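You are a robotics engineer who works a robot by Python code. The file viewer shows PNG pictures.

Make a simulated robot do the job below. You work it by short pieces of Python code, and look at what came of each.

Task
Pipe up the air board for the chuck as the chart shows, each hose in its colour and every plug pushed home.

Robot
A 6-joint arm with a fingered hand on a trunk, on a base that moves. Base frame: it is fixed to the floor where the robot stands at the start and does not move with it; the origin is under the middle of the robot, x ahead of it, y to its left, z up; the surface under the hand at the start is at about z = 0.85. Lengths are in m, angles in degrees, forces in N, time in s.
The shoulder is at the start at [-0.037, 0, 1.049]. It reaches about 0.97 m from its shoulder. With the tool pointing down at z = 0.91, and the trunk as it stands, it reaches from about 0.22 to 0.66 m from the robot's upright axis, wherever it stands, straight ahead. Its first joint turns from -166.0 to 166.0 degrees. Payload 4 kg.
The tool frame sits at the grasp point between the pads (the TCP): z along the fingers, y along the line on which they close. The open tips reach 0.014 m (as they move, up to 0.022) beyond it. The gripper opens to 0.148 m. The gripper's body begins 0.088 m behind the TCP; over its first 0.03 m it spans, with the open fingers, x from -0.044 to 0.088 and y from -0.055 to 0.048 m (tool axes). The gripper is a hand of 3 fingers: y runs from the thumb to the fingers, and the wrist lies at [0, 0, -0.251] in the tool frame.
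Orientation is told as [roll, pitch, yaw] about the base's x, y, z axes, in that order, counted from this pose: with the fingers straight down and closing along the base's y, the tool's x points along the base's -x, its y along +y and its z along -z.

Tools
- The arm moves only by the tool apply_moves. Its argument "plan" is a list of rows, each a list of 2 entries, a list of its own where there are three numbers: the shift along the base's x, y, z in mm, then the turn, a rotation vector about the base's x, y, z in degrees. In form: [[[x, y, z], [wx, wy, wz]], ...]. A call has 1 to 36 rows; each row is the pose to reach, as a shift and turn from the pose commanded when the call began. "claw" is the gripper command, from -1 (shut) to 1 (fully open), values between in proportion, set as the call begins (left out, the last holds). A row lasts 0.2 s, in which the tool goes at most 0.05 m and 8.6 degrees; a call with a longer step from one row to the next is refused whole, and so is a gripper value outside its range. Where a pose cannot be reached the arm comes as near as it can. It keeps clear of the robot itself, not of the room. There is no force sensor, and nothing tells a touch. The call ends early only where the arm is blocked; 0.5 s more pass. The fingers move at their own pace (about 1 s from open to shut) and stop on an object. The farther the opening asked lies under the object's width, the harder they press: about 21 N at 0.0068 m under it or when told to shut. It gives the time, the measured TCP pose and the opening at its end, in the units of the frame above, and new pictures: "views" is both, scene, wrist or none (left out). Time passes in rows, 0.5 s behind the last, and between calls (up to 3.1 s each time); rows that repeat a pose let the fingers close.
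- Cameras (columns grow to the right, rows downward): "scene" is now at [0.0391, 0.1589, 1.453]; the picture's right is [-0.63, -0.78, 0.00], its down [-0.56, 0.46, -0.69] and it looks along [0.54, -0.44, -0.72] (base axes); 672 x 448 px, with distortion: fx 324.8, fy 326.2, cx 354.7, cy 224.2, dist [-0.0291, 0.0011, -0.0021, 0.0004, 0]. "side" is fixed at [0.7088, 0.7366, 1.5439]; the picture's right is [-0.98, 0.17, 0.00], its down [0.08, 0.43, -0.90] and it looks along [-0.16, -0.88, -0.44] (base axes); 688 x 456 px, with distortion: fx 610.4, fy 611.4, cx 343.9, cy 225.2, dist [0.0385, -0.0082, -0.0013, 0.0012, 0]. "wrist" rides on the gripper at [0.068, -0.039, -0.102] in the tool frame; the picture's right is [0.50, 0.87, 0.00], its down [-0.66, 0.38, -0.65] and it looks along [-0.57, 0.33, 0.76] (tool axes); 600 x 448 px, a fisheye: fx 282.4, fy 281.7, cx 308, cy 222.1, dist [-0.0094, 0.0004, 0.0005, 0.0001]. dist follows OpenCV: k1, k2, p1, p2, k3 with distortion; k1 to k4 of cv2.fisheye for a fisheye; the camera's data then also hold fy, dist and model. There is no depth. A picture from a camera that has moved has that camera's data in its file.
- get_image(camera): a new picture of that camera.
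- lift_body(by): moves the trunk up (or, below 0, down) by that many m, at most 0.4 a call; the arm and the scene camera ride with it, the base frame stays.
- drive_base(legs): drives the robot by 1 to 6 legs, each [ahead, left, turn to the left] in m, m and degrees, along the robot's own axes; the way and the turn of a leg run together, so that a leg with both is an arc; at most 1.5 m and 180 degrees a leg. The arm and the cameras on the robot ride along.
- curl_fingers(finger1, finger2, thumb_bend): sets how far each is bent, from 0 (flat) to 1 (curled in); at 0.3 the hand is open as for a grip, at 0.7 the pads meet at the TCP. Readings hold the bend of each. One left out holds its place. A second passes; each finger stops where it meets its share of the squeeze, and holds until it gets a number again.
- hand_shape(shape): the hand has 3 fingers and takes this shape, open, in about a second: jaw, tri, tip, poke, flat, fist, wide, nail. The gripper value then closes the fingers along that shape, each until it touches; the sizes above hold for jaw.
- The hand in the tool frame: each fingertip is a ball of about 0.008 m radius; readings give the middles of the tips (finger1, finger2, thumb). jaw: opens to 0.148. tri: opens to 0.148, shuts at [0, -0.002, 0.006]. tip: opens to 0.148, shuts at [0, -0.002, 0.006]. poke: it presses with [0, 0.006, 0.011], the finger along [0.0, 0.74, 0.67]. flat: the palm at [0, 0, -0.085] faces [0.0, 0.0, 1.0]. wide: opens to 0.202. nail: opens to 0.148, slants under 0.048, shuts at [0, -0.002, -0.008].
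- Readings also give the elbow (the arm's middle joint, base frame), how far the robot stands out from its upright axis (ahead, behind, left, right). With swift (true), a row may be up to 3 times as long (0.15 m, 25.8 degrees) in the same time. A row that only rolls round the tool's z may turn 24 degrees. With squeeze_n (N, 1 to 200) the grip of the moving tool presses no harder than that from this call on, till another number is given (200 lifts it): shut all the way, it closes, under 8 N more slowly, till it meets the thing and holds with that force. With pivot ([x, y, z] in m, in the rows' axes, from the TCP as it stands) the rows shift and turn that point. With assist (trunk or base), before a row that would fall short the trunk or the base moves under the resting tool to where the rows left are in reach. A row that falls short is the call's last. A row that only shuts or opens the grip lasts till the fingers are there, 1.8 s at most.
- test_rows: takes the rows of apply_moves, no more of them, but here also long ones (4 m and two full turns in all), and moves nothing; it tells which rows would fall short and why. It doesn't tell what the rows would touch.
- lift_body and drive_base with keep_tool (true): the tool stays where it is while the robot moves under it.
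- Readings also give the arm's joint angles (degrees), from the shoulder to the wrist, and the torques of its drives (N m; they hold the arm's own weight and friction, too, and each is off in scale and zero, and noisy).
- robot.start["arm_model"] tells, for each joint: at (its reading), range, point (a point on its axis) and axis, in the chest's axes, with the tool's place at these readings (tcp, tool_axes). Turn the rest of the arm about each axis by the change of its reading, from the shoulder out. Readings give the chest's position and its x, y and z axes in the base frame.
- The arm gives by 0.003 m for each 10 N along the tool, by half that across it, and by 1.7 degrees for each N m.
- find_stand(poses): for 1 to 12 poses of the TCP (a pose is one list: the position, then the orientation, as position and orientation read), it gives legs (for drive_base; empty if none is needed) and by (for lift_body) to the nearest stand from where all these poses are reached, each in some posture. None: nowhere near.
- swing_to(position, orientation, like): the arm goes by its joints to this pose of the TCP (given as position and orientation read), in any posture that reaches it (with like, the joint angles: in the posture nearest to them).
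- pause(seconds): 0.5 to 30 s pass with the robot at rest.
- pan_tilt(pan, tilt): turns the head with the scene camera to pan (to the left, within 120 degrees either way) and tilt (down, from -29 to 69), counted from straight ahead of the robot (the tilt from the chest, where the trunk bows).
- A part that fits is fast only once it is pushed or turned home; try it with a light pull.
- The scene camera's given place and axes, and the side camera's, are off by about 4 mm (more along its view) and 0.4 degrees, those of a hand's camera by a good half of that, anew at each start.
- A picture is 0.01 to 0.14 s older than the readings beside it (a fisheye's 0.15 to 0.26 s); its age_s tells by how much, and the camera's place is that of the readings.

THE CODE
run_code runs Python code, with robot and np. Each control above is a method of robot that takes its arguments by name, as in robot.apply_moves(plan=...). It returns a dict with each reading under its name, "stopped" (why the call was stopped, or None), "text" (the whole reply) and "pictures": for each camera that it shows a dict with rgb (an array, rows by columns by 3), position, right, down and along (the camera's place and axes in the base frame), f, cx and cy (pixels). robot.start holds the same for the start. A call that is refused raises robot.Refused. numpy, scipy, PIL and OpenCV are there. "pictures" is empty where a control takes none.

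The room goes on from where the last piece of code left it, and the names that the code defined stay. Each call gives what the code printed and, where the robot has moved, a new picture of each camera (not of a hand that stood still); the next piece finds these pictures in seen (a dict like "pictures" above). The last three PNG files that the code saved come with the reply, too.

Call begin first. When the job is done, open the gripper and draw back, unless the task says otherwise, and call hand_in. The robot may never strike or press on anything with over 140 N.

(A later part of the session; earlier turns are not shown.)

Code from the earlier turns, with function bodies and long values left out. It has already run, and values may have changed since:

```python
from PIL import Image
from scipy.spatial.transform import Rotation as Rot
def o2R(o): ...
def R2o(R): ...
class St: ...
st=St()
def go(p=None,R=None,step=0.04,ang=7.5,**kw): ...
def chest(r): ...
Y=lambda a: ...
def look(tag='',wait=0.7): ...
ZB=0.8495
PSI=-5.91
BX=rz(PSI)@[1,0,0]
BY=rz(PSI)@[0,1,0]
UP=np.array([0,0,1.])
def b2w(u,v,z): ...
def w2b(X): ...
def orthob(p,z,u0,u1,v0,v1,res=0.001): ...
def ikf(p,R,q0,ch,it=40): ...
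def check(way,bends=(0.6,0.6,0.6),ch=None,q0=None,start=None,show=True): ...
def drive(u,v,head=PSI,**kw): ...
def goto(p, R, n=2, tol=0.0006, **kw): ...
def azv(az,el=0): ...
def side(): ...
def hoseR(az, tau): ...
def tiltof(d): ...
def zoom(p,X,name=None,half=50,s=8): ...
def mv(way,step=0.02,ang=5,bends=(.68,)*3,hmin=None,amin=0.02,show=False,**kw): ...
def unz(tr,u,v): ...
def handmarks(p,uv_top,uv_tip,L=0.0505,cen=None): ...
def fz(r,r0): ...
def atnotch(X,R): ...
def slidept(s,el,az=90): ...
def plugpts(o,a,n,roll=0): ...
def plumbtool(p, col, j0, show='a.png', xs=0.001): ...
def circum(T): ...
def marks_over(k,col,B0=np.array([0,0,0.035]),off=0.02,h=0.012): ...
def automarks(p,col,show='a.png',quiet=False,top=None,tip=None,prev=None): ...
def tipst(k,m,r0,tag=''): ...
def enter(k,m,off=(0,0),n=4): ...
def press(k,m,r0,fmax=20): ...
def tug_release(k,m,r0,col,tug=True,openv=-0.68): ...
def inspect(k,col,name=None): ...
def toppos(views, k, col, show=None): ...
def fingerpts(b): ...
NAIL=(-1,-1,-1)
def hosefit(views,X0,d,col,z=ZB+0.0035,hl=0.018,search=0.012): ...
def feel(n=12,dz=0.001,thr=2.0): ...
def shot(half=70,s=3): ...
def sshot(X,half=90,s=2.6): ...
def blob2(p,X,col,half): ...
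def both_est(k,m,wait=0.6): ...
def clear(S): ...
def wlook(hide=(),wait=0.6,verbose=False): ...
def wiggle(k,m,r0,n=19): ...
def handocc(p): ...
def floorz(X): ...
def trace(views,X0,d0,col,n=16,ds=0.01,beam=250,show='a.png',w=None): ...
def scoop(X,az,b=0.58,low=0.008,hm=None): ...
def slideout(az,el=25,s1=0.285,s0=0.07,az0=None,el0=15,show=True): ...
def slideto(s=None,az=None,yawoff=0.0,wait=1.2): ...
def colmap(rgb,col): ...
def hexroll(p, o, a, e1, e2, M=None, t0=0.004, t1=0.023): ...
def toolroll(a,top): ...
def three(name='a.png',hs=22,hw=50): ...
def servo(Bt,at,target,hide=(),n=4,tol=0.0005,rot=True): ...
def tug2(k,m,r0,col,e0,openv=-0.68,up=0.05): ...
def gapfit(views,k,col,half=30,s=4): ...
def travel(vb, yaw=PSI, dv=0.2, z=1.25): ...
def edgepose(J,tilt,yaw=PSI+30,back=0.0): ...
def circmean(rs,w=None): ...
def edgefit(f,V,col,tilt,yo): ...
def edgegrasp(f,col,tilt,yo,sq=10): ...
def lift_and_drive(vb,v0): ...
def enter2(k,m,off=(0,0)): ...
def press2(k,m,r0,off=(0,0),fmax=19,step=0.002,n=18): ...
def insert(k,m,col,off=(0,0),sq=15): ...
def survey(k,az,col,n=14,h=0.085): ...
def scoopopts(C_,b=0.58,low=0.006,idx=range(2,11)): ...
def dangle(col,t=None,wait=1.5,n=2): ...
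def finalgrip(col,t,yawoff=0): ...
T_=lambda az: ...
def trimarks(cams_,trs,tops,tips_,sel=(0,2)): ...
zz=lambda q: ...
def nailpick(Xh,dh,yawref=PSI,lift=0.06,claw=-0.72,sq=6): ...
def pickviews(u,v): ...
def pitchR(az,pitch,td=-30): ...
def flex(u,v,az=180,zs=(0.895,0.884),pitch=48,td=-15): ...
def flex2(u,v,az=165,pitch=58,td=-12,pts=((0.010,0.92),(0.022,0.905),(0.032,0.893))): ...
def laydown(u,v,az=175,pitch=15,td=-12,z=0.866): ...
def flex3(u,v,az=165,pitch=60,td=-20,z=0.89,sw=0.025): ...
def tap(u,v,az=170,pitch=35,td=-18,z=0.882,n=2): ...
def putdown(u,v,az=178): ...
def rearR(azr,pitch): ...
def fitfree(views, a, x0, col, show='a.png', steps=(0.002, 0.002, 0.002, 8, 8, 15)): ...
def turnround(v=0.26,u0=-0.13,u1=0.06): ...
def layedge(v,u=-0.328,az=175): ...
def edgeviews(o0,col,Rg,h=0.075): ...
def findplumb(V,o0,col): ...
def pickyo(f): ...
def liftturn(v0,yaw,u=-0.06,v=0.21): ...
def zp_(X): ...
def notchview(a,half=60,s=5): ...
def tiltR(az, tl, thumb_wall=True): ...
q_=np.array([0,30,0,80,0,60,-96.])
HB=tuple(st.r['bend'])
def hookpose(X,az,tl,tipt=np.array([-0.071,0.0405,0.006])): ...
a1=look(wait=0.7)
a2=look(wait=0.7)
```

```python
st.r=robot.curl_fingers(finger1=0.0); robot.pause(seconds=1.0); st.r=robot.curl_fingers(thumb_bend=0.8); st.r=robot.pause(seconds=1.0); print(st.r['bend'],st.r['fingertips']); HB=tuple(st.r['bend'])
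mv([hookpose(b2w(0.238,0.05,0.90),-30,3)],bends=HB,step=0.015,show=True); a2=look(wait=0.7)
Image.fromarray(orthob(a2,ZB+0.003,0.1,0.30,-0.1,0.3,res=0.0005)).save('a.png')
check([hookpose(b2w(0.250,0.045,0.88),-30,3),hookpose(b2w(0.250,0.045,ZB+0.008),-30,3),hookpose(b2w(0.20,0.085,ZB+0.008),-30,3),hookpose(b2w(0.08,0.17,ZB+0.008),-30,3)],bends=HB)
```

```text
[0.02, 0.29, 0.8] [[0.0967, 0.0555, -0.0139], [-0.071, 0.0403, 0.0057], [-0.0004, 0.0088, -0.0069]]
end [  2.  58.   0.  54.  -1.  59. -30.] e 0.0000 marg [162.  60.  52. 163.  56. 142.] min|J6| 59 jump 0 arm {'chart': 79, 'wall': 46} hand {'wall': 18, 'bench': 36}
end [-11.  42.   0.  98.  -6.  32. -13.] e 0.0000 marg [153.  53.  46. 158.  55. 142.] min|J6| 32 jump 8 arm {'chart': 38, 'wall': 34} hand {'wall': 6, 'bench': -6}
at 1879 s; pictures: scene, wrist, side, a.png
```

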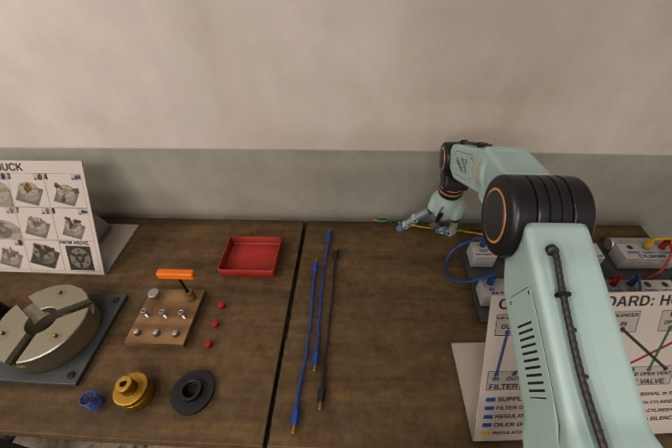

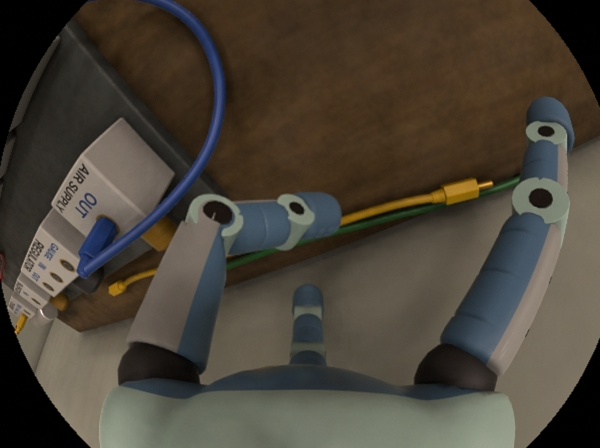

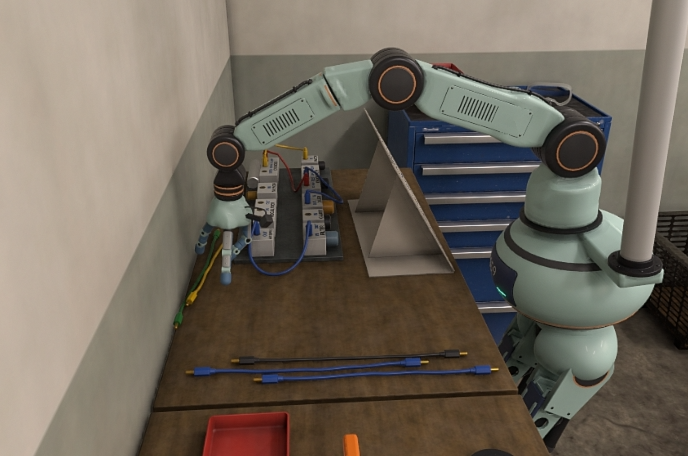

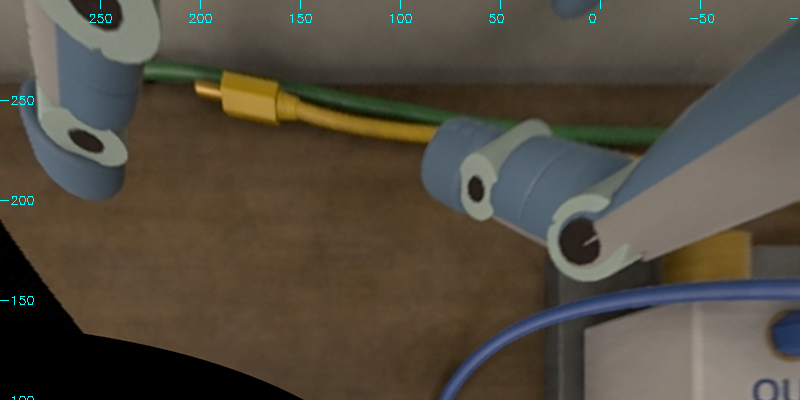

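```python
hm={'bench':-0.008,'wall':0.004}
p_,R_=hookpose(b2w(0.249,0.04,ZB+0.020),-30,3)
mv([(p_+[0,0,0.015],R_),(p_,R_)],bends=HB,step=0.01,hmin=hm,show=True); a=goto(p_-[0,0,0.004],R_,n=2,tol=0.001)
def tipw(i): r=st.r; return np.array(r['position'])+o2R(r['orientation'])@np.array(r['fingertips'][i])
feel(n=12,thr=1.5); a=look(wait=0.5); print((w2b(tipw(1))*1000).round(1),(w2b(tipw(0))*1000).round(1))
s_=side(); Image.fromarray(zoom(s_,tipw(1),half=50,s=6)[0]).save('a.png')
```

```text
end [  3.  63.   0.  49.  -1.  59. -31.] e 0.0000 marg [161.  55.  47. 163.  54. 141.] min|J6| 59 jump 1 arm {'chart': 47, 'wall': 35} hand {'wall': 7, 'blocks': 38, 'bench': 6}
feel steps 8 F 2.9 tcp z 10.5
[252.   41.  859.7] [177.4 194.1 870.8]
at 1893 s; pictures: scene, wrist, side, a.png
```

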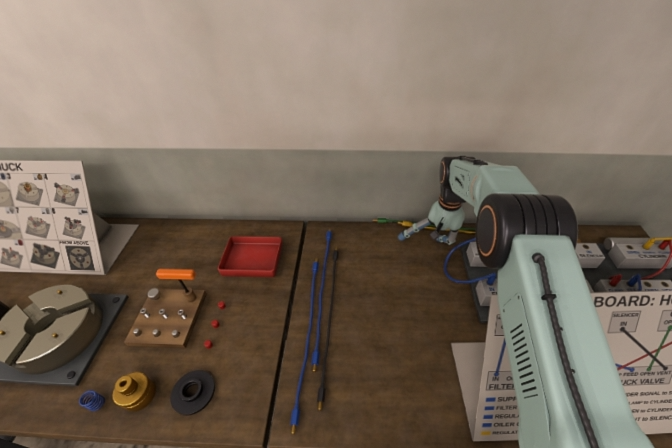

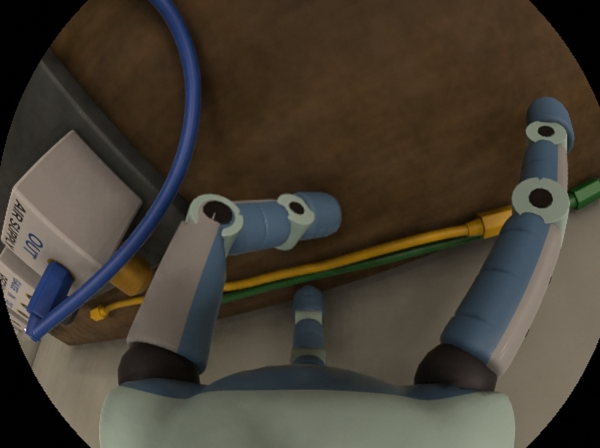

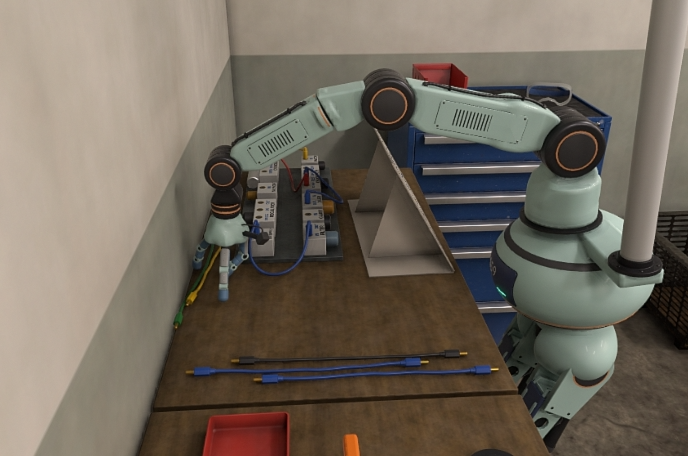

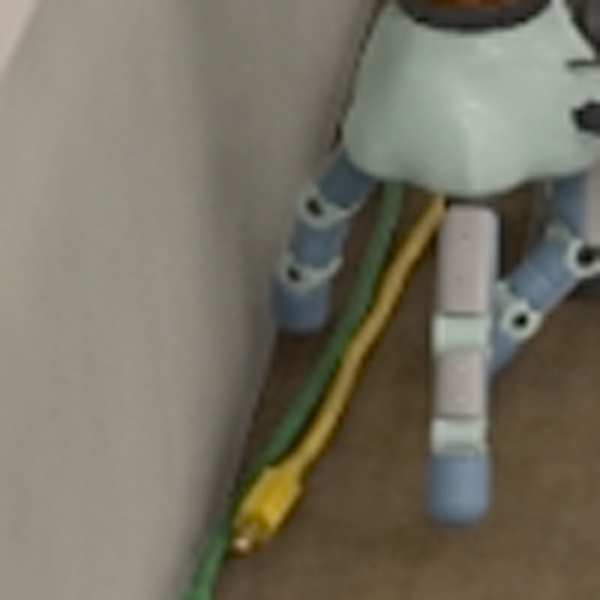

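```python
ims=[]
for dp in (0.02*azv(170+PSI)+[0,0,0.0003],0.02*azv(155+PSI)-[0,0,0.0003],0.02*azv(140+PSI)-[0,0,0.0003]):
    go(st.p+dp,step=0.005,quiet=True); a=look(wait=0.5); ims.append(a['rgb'][120:380,100:600]); print((w2b(tipw(1))*1000).round(1),st.r['bend'])
Image.fromarray(np.vstack(ims)).save('a.png')
```

```text
[232.8  44.9 859.4] [0.02, 0.28, 0.8]
[215.   52.4 859. ] [0.02, 0.27, 0.8]
[200.   63.9 858. ] [0.02, 0.27, 0.8]
at 1899 s; pictures: scene, wrist, side, a.png
```

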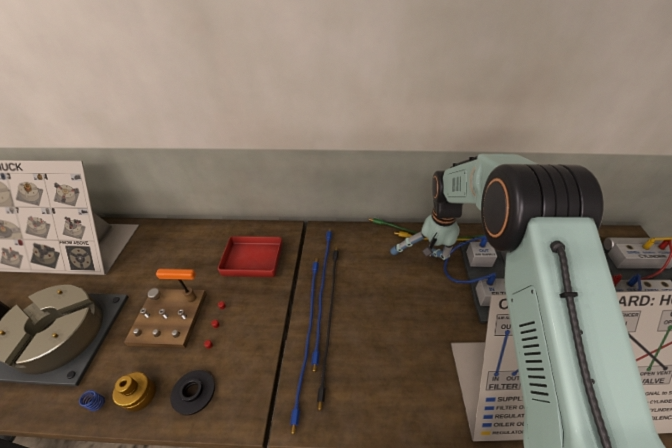

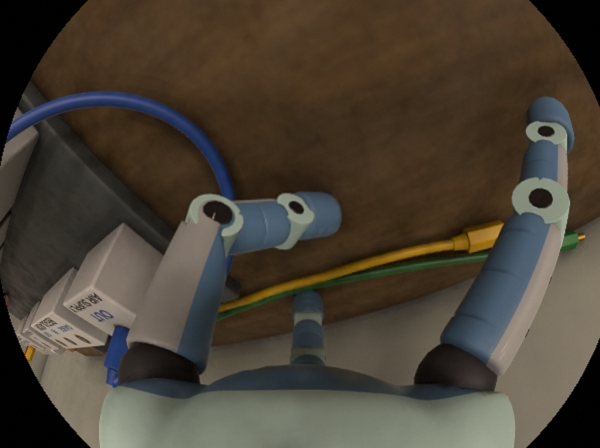

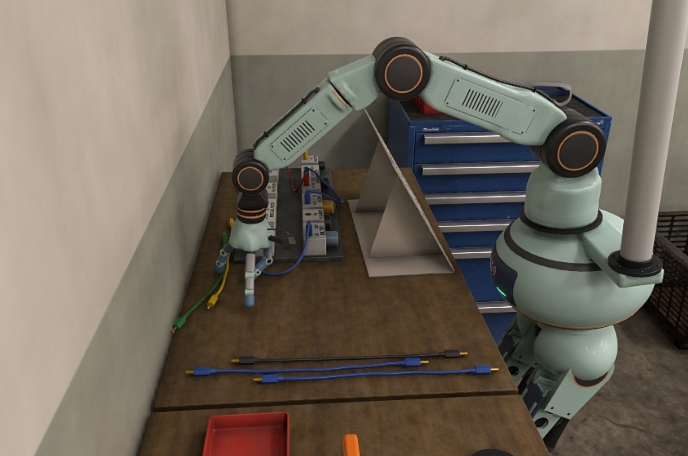

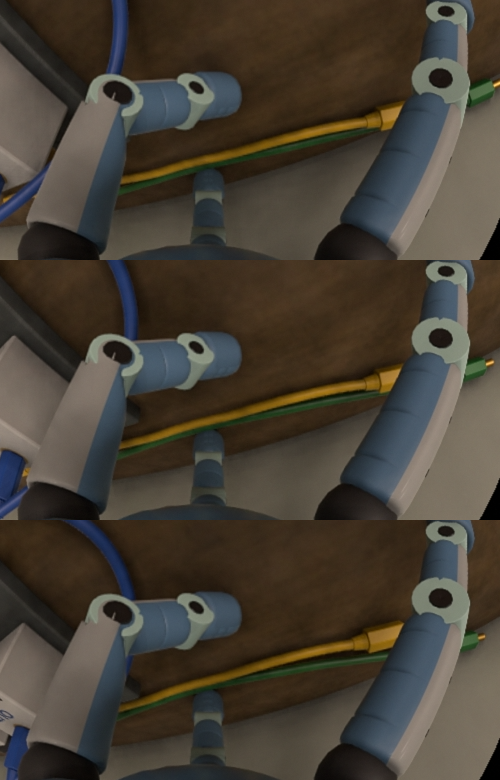

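```python
ims=[]
for dp in (0.035*azv(115+PSI)+[0,0,0.0003],0.035*azv(125+PSI),0.035*azv(140+PSI)):
    go(st.p+dp,step=0.006,quiet=True); a=look(wait=0.5); ims.append(a['rgb'][120:380,100:600]); print((w2b(tipw(1))*1000).round(1),st.r['bend'])
Image.fromarray(np.vstack(ims)).save('a.png')
s_=side(); Image.fromarray(orthob(s_,ZB+0.004,-0.05,0.30,-0.25,0.5)).save('b.png')
```

```text
[183.8  96.  858.7] [0.02, 0.27, 0.8]
[164.7 123.4 858.7] [0.02, 0.27, 0.8]
[139.8 146.6 859.7] [0.02, 0.27, 0.8]
at 1906 s; pictures: scene, wrist, side, a.png, b.png
```

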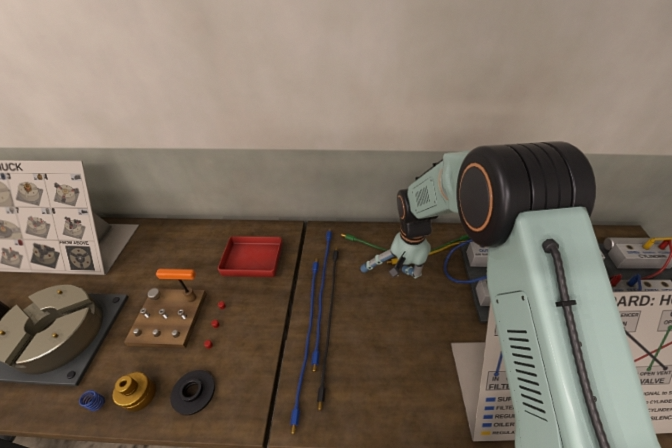

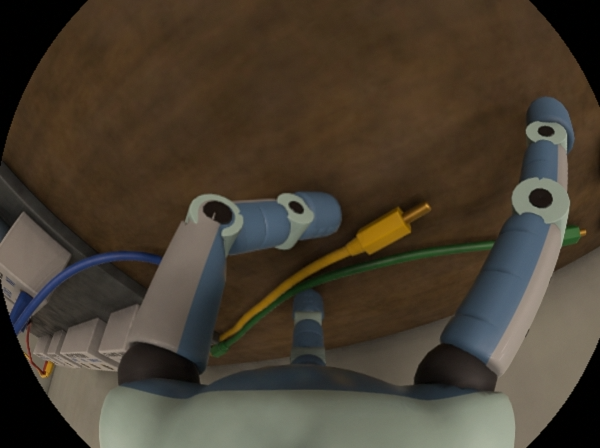

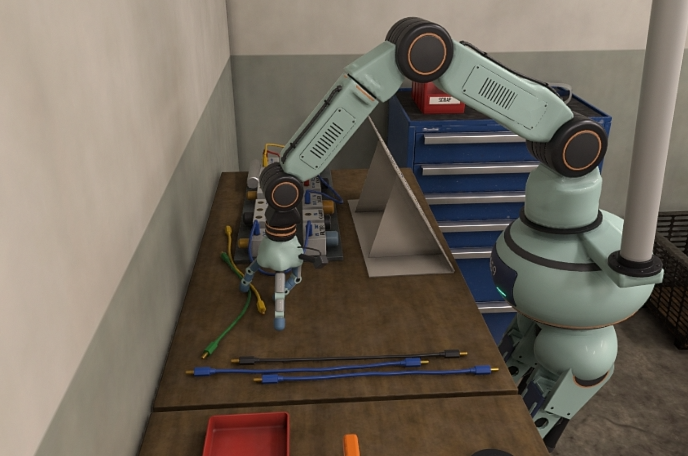

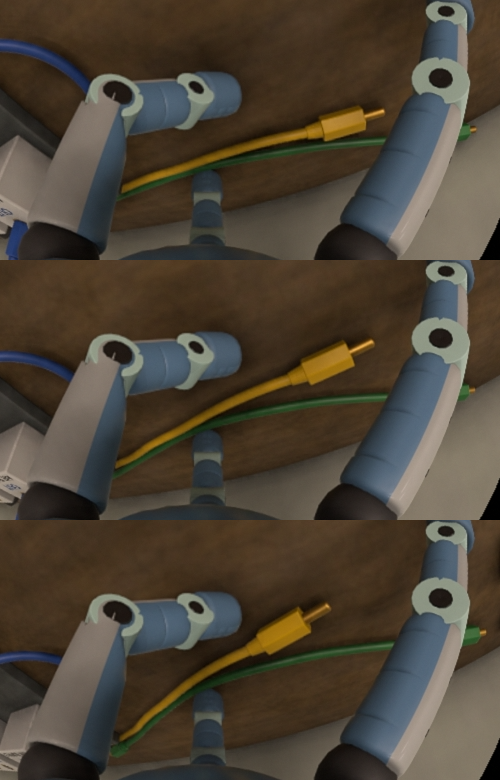

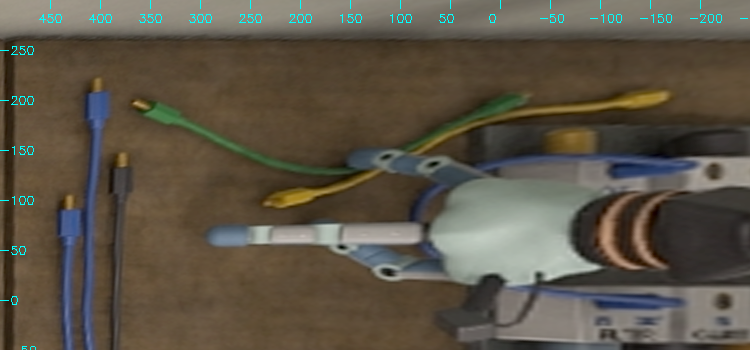

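```python
go(st.p+0.035*azv(165+PSI)-[0,0,0.0005],step=0.006,quiet=True)
go(st.p+0.004*azv(-20+PSI)+[0,0,0.06],step=0.012,quiet=True)
go(b2w(0.03,0.2,1.0),quiet=True,step=0.02)
go(claw=-0.3,quiet=True); robot.hand_shape(shape='nail'); go(claw=-0.72,quiet=True)
mv([(b2w(0.0,0.25,1.05),Y(PSI-40))],bends=NAIL); drive(-0.505,0.2)
s_=side(); Image.fromarray(orthob(s_,ZB+0.004,-0.05,0.30,-0.25,0.5)).save('b.png')
```

```text
base [-0.508   0.2012] -4.6 tcp [-0.0026  0.3427  1.0509] [-14.8, 25.6, 0.0, 91.3, -1.7, 57.5, -32.9]
at 1920 s; pictures: scene, wrist, side, b.png
```

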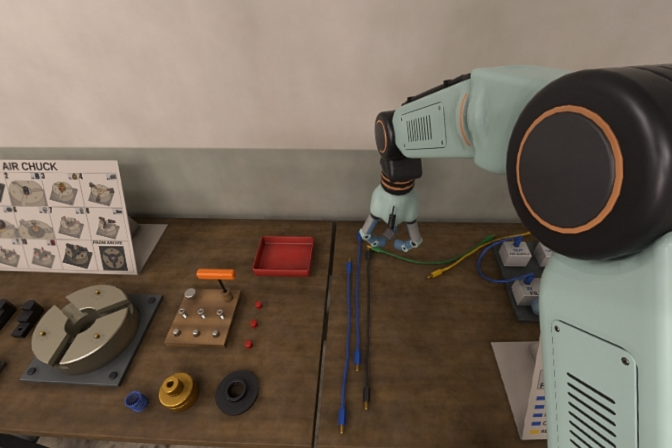

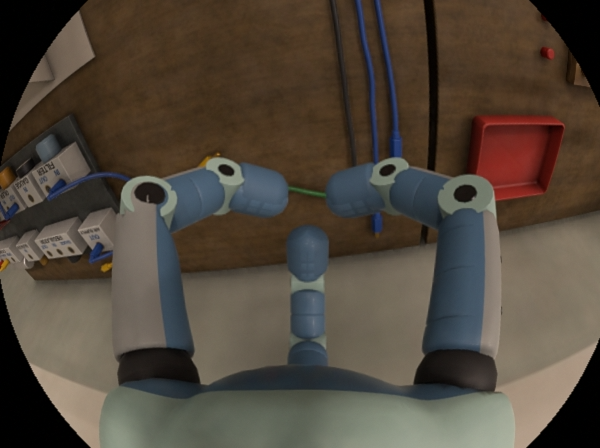

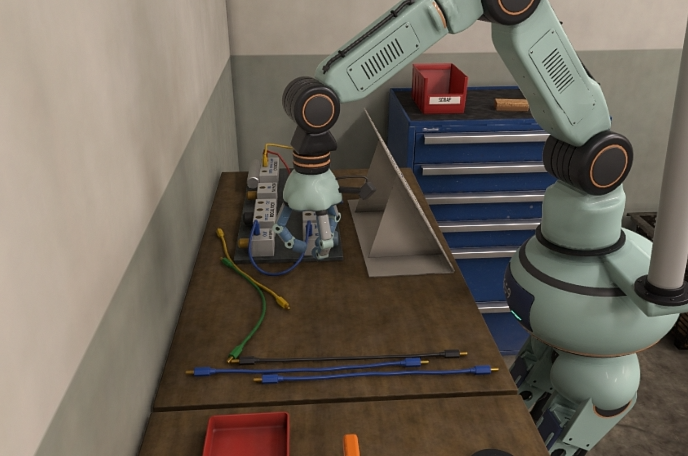

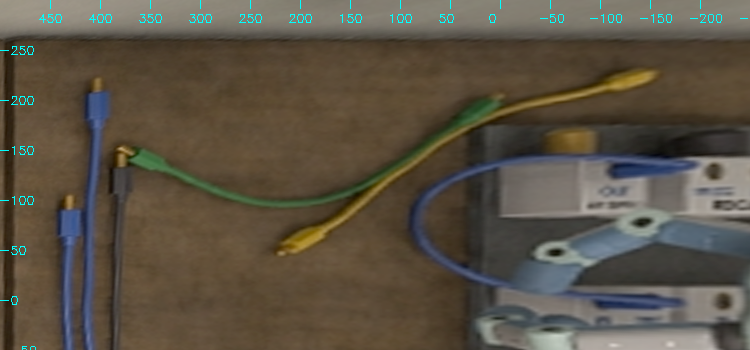

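```python
Rg=hoseR(65,0)
mv([(b2w(0.06,0.30,1.02),hoseR(100,0)),(b2w(0.09,0.27,0.95),Rg)],bends=NAIL,step=0.03,ang=7,show=True); a1=look(wait=0.6)
mv([(b2w(0.10,0.285,0.91),Rg)],bends=NAIL); a2=look(wait=0.6)
Xh,dh,im=hosefit([a1,a2],b2w(0.113,0.29,0),azv(65+PSI),'green')
Image.fromarray(im).save('a.png'); Image.fromarray(orthob(a1,ZB+0.004,0.0,0.25,0.1,0.45,res=0.0005)).save('b.png'); print(np.degrees(np.arctan2(dh@BY,dh@BX)))
```

```text
end [-6. 44.  0. 75. -1. 55. 32.] e 0.0000 marg [150.  74.  58. 162.  55. 140.] min|J6| 55 jump 5 arm {} hand {}
hose b [111.9 290.5 853. ] score 160
68.92959860635875
at 1925 s; pictures: scene, wrist, side, a.png, b.png
```

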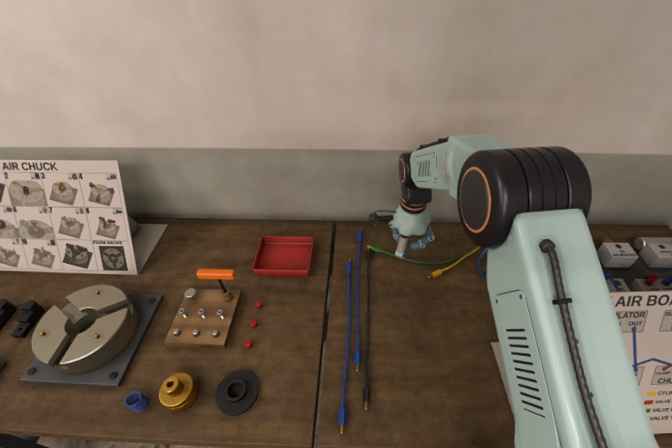

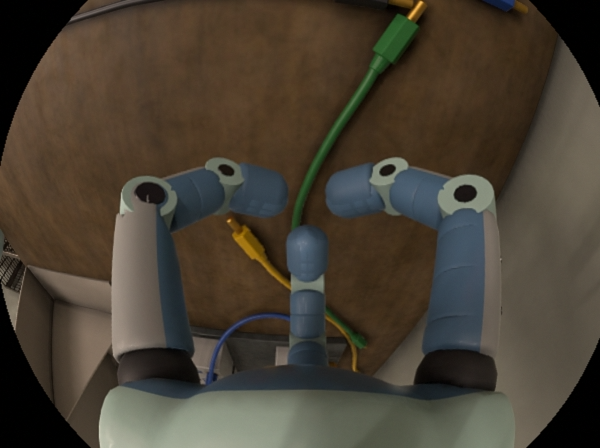

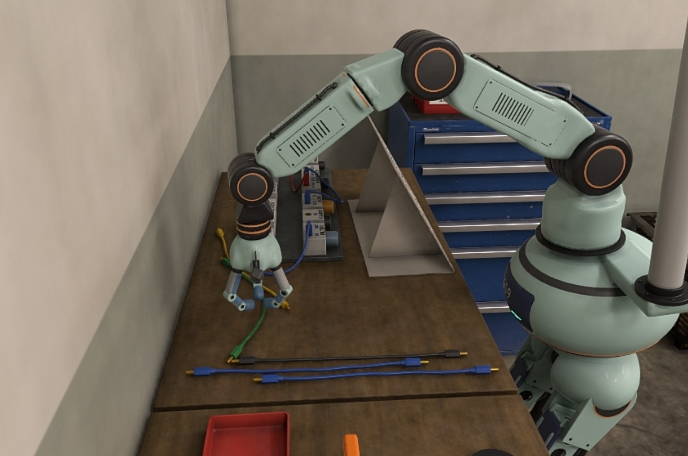

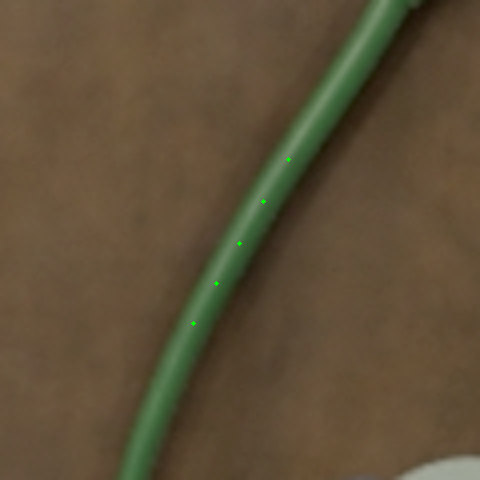

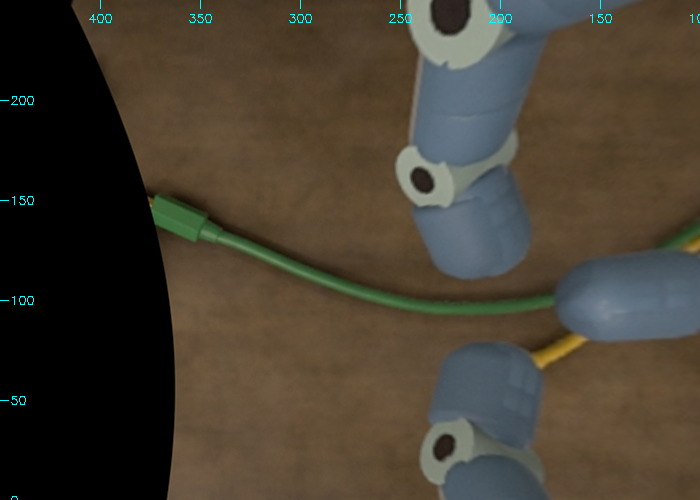

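```python
im=nailpick(Xh,dh,yawref=PSI-112,lift=0.07); Image.fromarray(im).save('a.png')
```

```text
feel steps 7 F 3.2 tcp z 0.8
[[8.4, 6.2, -6.8], [-7.0, 5.8, -8.2], [0.1, -10.9, -6.8]] 0.003
at 1943 s; pictures: scene, wrist, side, a.png
```

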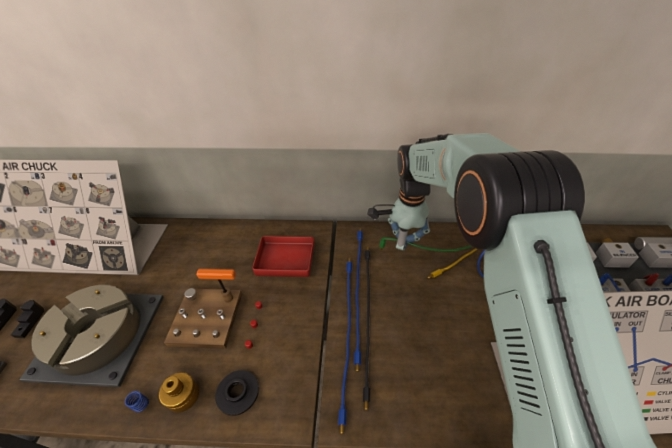

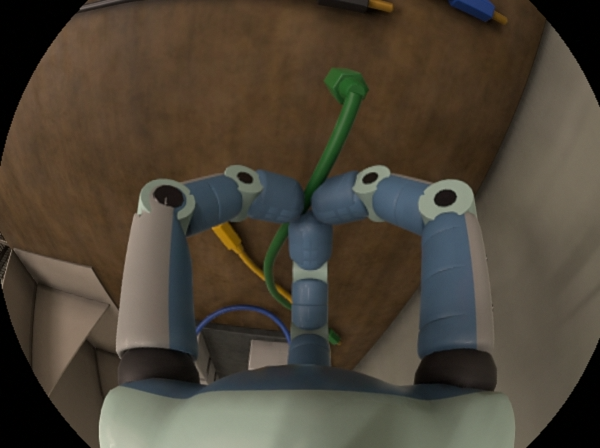

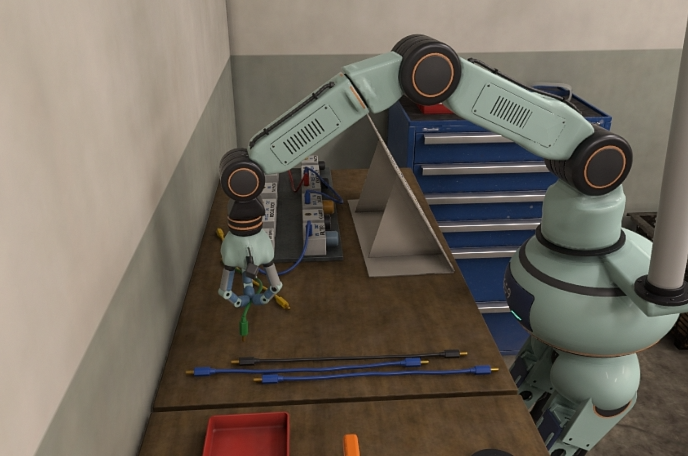

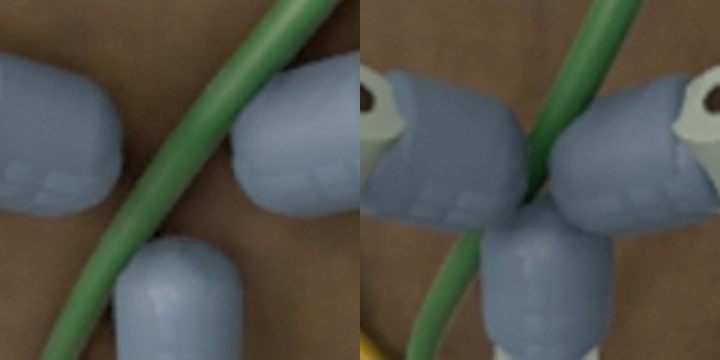

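```python
mv([(b2w(0.105,0.31,1.0),hoseR(75,0)),(b2w(0.085,0.315,1.11),hoseR(90,0)),(b2w(0.0,0.31,1.11),hoseR(130,0)),(b2w(-0.10,0.30,1.08),hoseR(170,0))],bends=NAIL,step=0.014,ang=5,show=True)
a=look(wait=0.7); print(st.r['opening'])
```

```text
end [-13.   9.   0. 111.  -2.  54. -65.] e 0.0000 marg [151.  70.  36. 162.  40. 107.] min|J6| 54 jump 6 arm {} hand {}
0.0029
at 1953 s; pictures: scene, wrist, side
```

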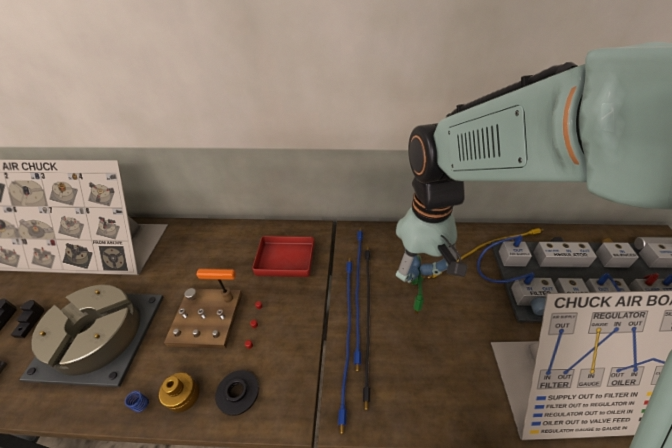

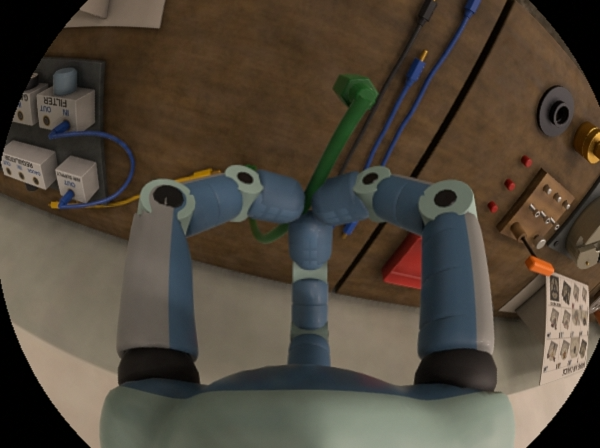

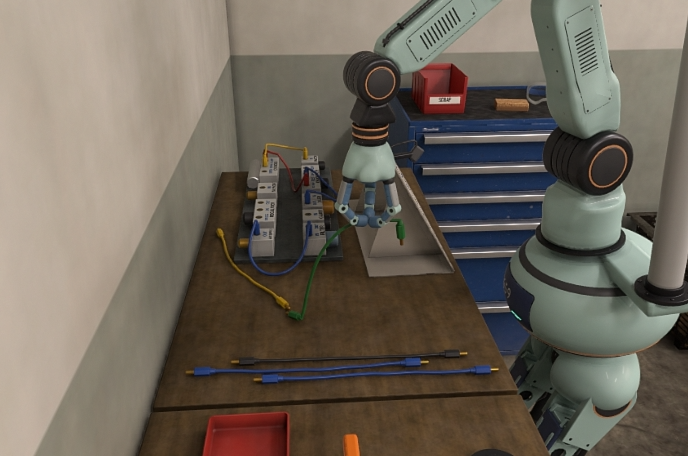

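```python
drive(-0.505,-0.05,keep_tool=True)
mv([(b2w(-0.2,0.295,1.0),hoseR(175,0))],bends=NAIL,step=0.015,show=True)
layedge(0.29)
o0=b2w(-0.375,0.29,0.805)
V=edgeviews(o0,'green',Y(PSI+30)); f=findplumb(V,o0,'green')
```

```text
base [-0.5041 -0.0496] -4.7 tcp [-0.0997  0.3038  1.0797] [-40.1, 26.2, 0.0, 86.7, -3.8, 62.5, -37.0]
end [-47.  23.   0. 109.  -6.  45. -33.] e 0.0000 marg [117.  93.  38. 158.  56. 136.] min|J6| 45 jump 5 arm {} hand {}
end [-59.  32.   0. 127. -15.  19. -10.] e 0.0000 marg [104.  86.  20. 149.  74. 142.] min|J6| 19 jump 4 arm {} hand {'bench': 20}
plumb o b [-381.2  292.1  807.7] roll 27 tilt [] score 1354
at 1984 s; pictures: scene, wrist, side, a.png
```

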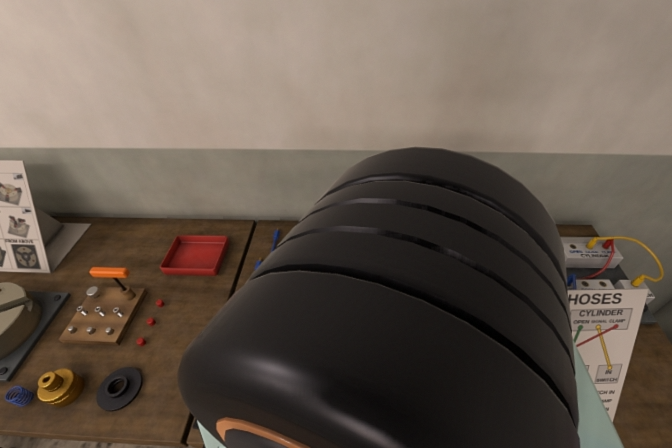

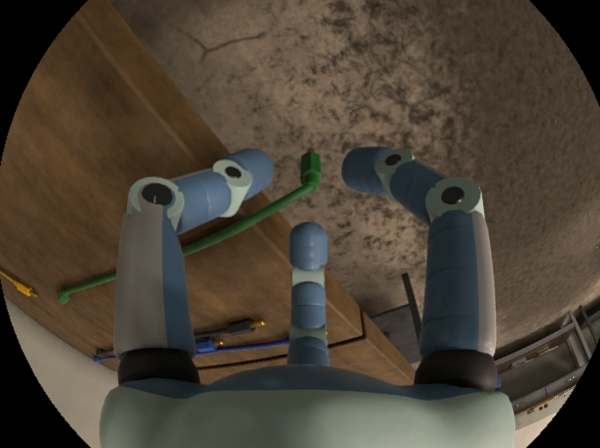

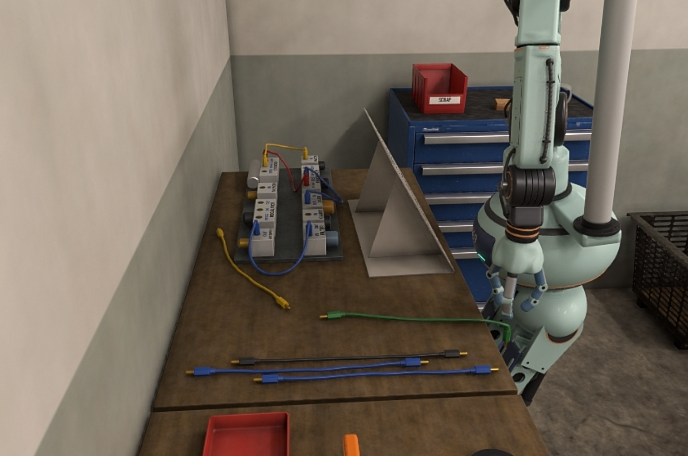

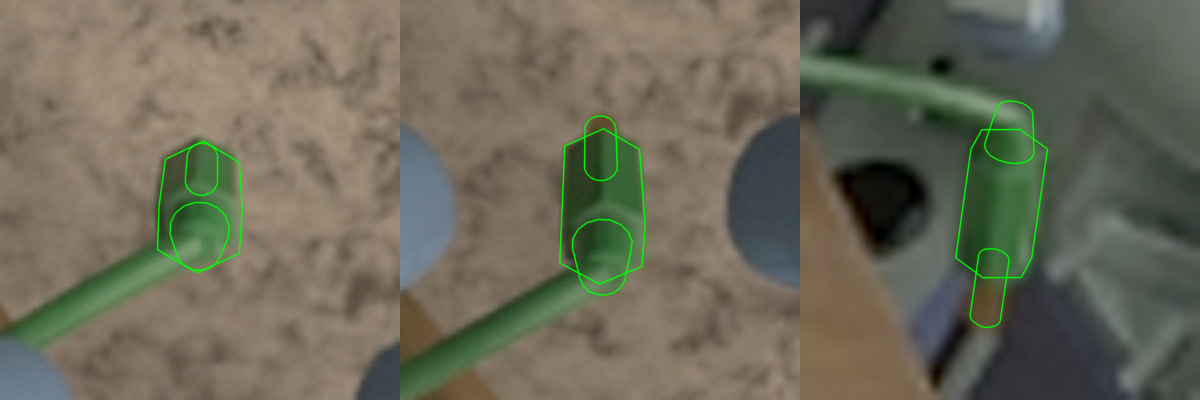

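```python
f=edgefit(f,V,'green',8,30); print(pickyo(f))
```

```text
plumb o b [-380.8  291.7  806.7] roll 27 tilt [] score 2270
rolls [(32, 0.31685939868688273), (30, 0.2989883970668929), (36, 0.23360032442461426)]
flat az 33 -> yaw offset 3
tilt 10 yo 3 clear 5
(10, np.float64(3.339472233840027))
at 1989 s; pictures: scene, wrist, side, a.png
```

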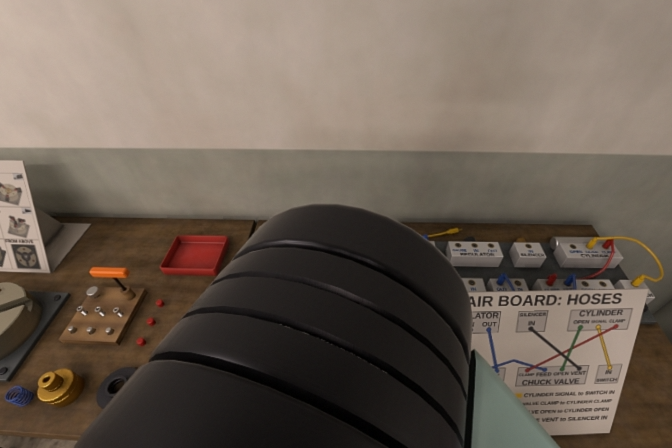

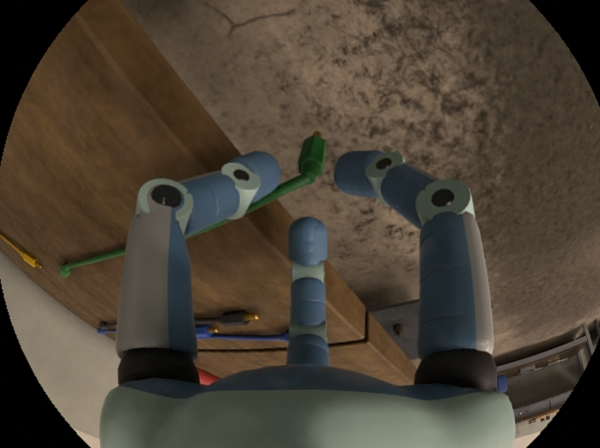

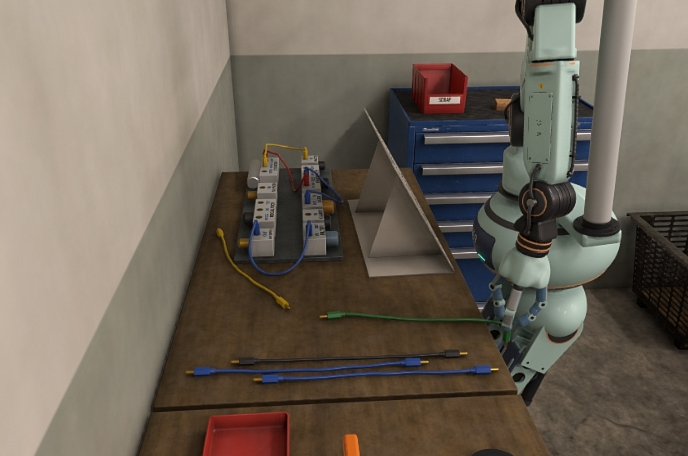

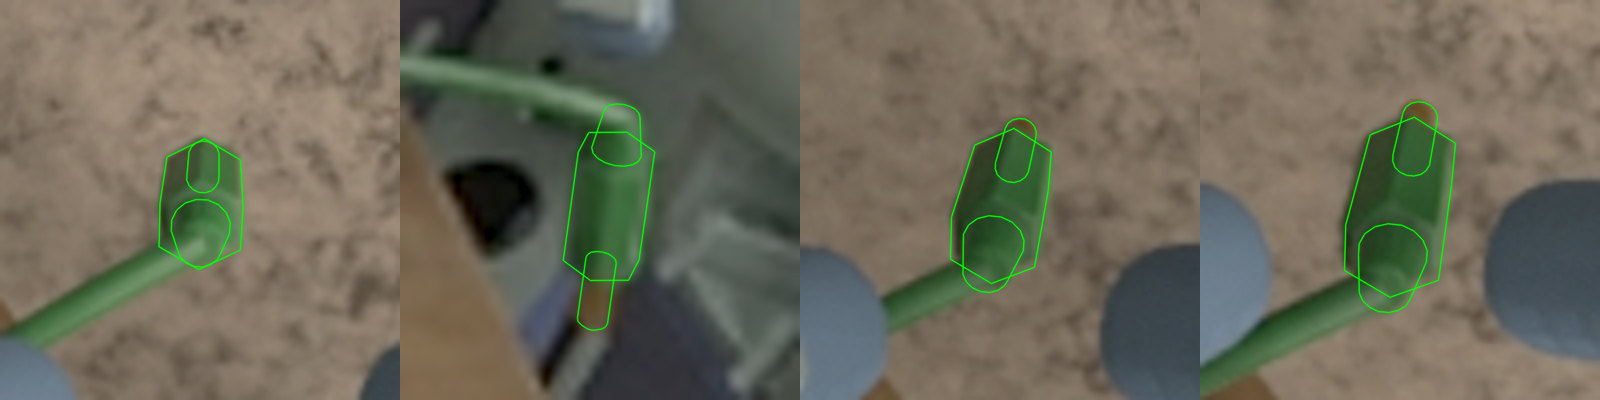

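```python
tl,yo=pickyo(f)
mv([edgepose(f['o']+[0,0,.0335],tl,PSI+yo,.035)],bends=(.62,)*3,step=0.012,ang=5)
m=edgegrasp(f,'green',tl,yo)
```

```text
tilt 10 yo 3 clear 5
end [-72.  39.   0. 132. -74.  16.  53.] e 0.0000 marg [ 92.  79.  15.  90.  99. 119.] min|J6| 16 jump 0 arm {} hand {'bench': 5}
[[10.6, 6.7, 5.9], [-10.6, 5.2, 6.4], [0.2, -11.4, 5.6]] 0.0083
[[11.4, 6.5, 5.8], [-9.8, 5.8, 5.7], [0.2, -11.4, 5.6]] 0.0081
top [  1.5   0.3 -16.9] tip [ 0.1  0.9 33.1] tilt x,y [-1.6  0.7] res [0.  0.1 0.2 0. ]
   px [308.6 226.8] [308.  168.4] scores 0.66 0.64
at 2001 s; pictures: scene, wrist, side, a.png
```

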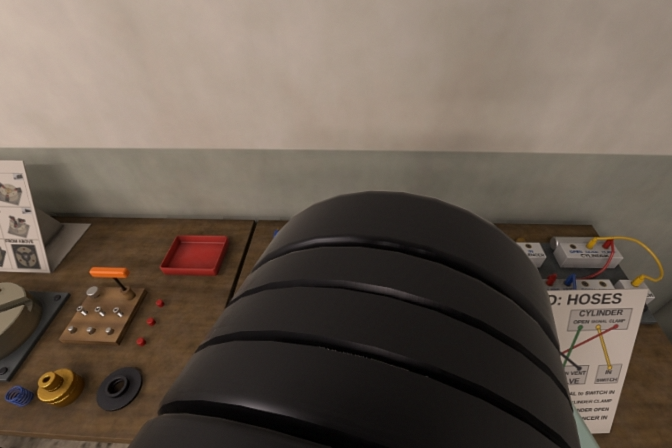

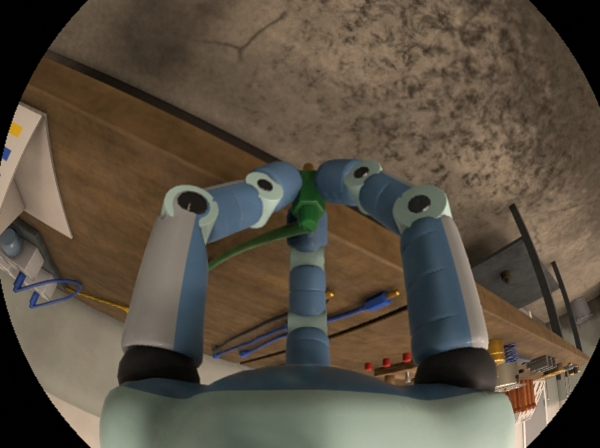

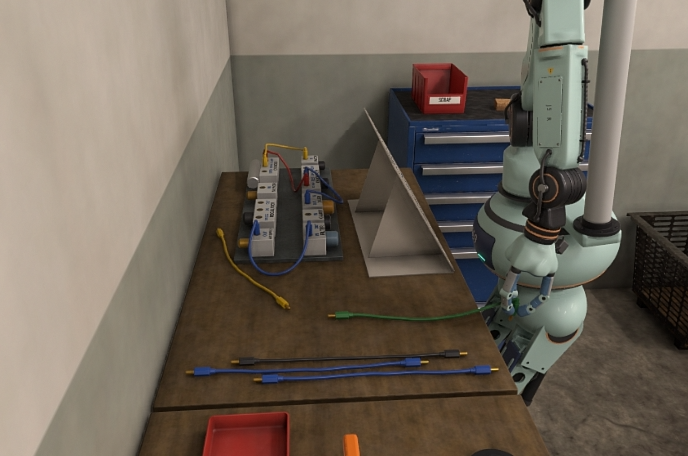

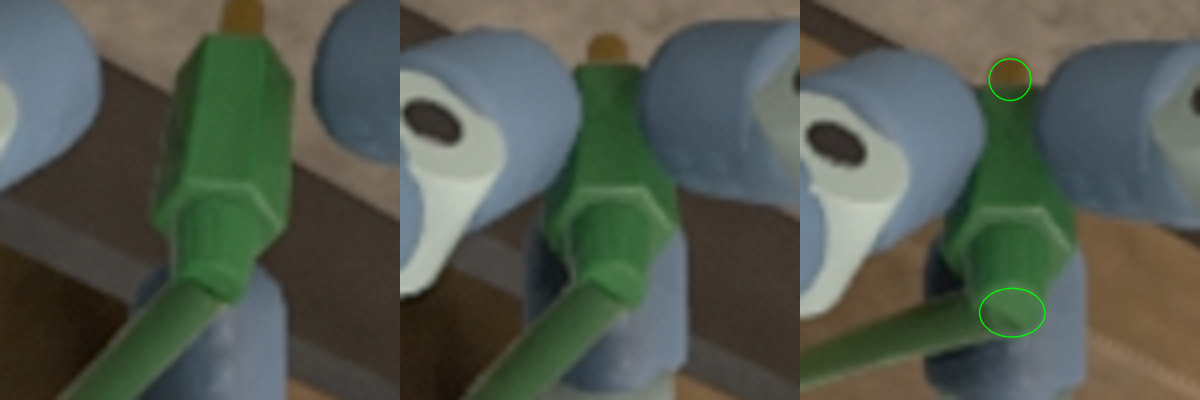

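```python
lift_and_drive(-0.30,0.29)
way=[(b2w(-0.04,-0.10,1.32),Y(-70)),(b2w(0.0,-0.14,1.32),Y(-145)),(b2w(0.04,-0.17,1.315),Y(-216))]
mv(way,step=0.02,ang=6,show=True); a=look(wait=1.5); print(st.r['opening'])
```

```text
end [-30.  17.   0.  60.  -3.  98. -59.] e 0.0000 marg [ 93.  92.  14. 125.  17. 113.] min|J6| 21 jump 18 arm {} hand {}
base [-0.5049 -0.3032] -4.9 tcp [-0.0685 -0.0553  1.3213] [-30.4, 17.8, 0.0, 58.8, -2.8, 98.7, -58.9]
end [-14.  31.   0.  36.  -1. 107. 134.] e 0.0000 marg [134.  87.  34. 161.   8.  38.] min|J6| 99 jump 6 arm {} hand {}
0.0085
at 2021 s; pictures: scene, wrist, side
```

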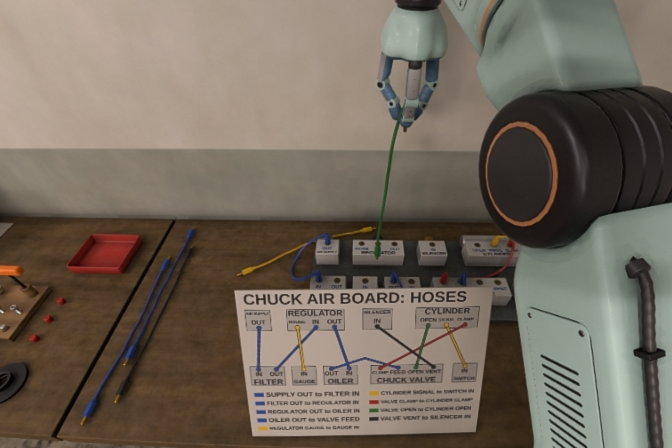

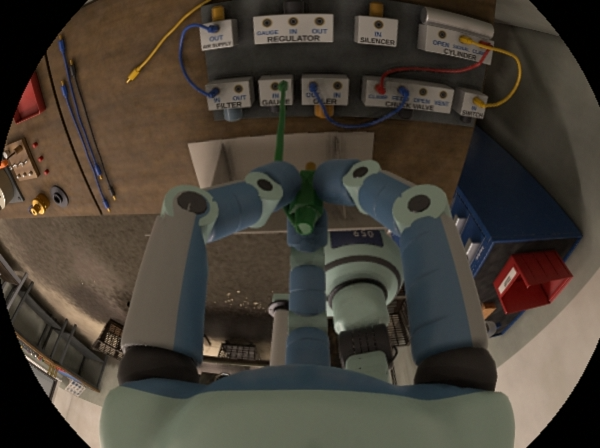

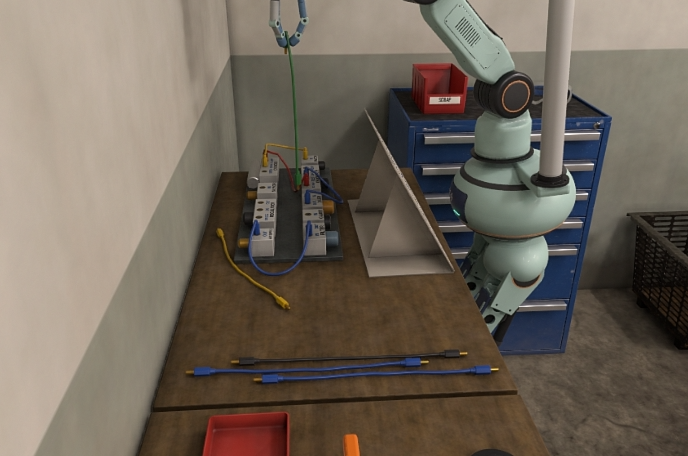

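```python
Rc=Y(-216)
mv([(b2w(0.068,-0.165,1.28),Rc),(b2w(0.075,-0.17,1.225),Rc)],step=0.01,show=True); robot.pause(seconds=0.8)
mv([(b2w(0.09,-0.22,1.17),Rc),(b2w(0.11,-0.31,1.09),Rc),(b2w(0.122,-0.38,1.02),Rc),(b2w(0.115,-0.413,0.985),Rc)],step=0.012,show=True)
m=marks_over('CO','green',B0=np.array([0,0.001,0.033])); Image.fromarray(m['im']).save('b.png')
cams_,trs=three()
```

```text
end [-12.  34.   0.  48.  -1.  93. 134.] e 0.0000 marg [151.  82.  31. 163.   9.  38.] min|J6| 93 jump 9 arm {} hand {}
end [ 11.  46.   0.  65.   1.  63. 110.] e 0.0000 marg [153.  72.  49. 163.  25.  40.] min|J6| 63 jump 3 arm {} hand {'wall': 38, 'plugs': 38}
top [ -0.1  -0.1 -16.8] tip [ 0.8  1.7 33.2] tilt x,y [1.  2.1] res [ 0. -0. -0.  0.]
   px [305.8 228.8] [309.9 168.1] scores 0.83 0.68
at 2037 s; pictures: scene, wrist, side, b.png, a.png
```

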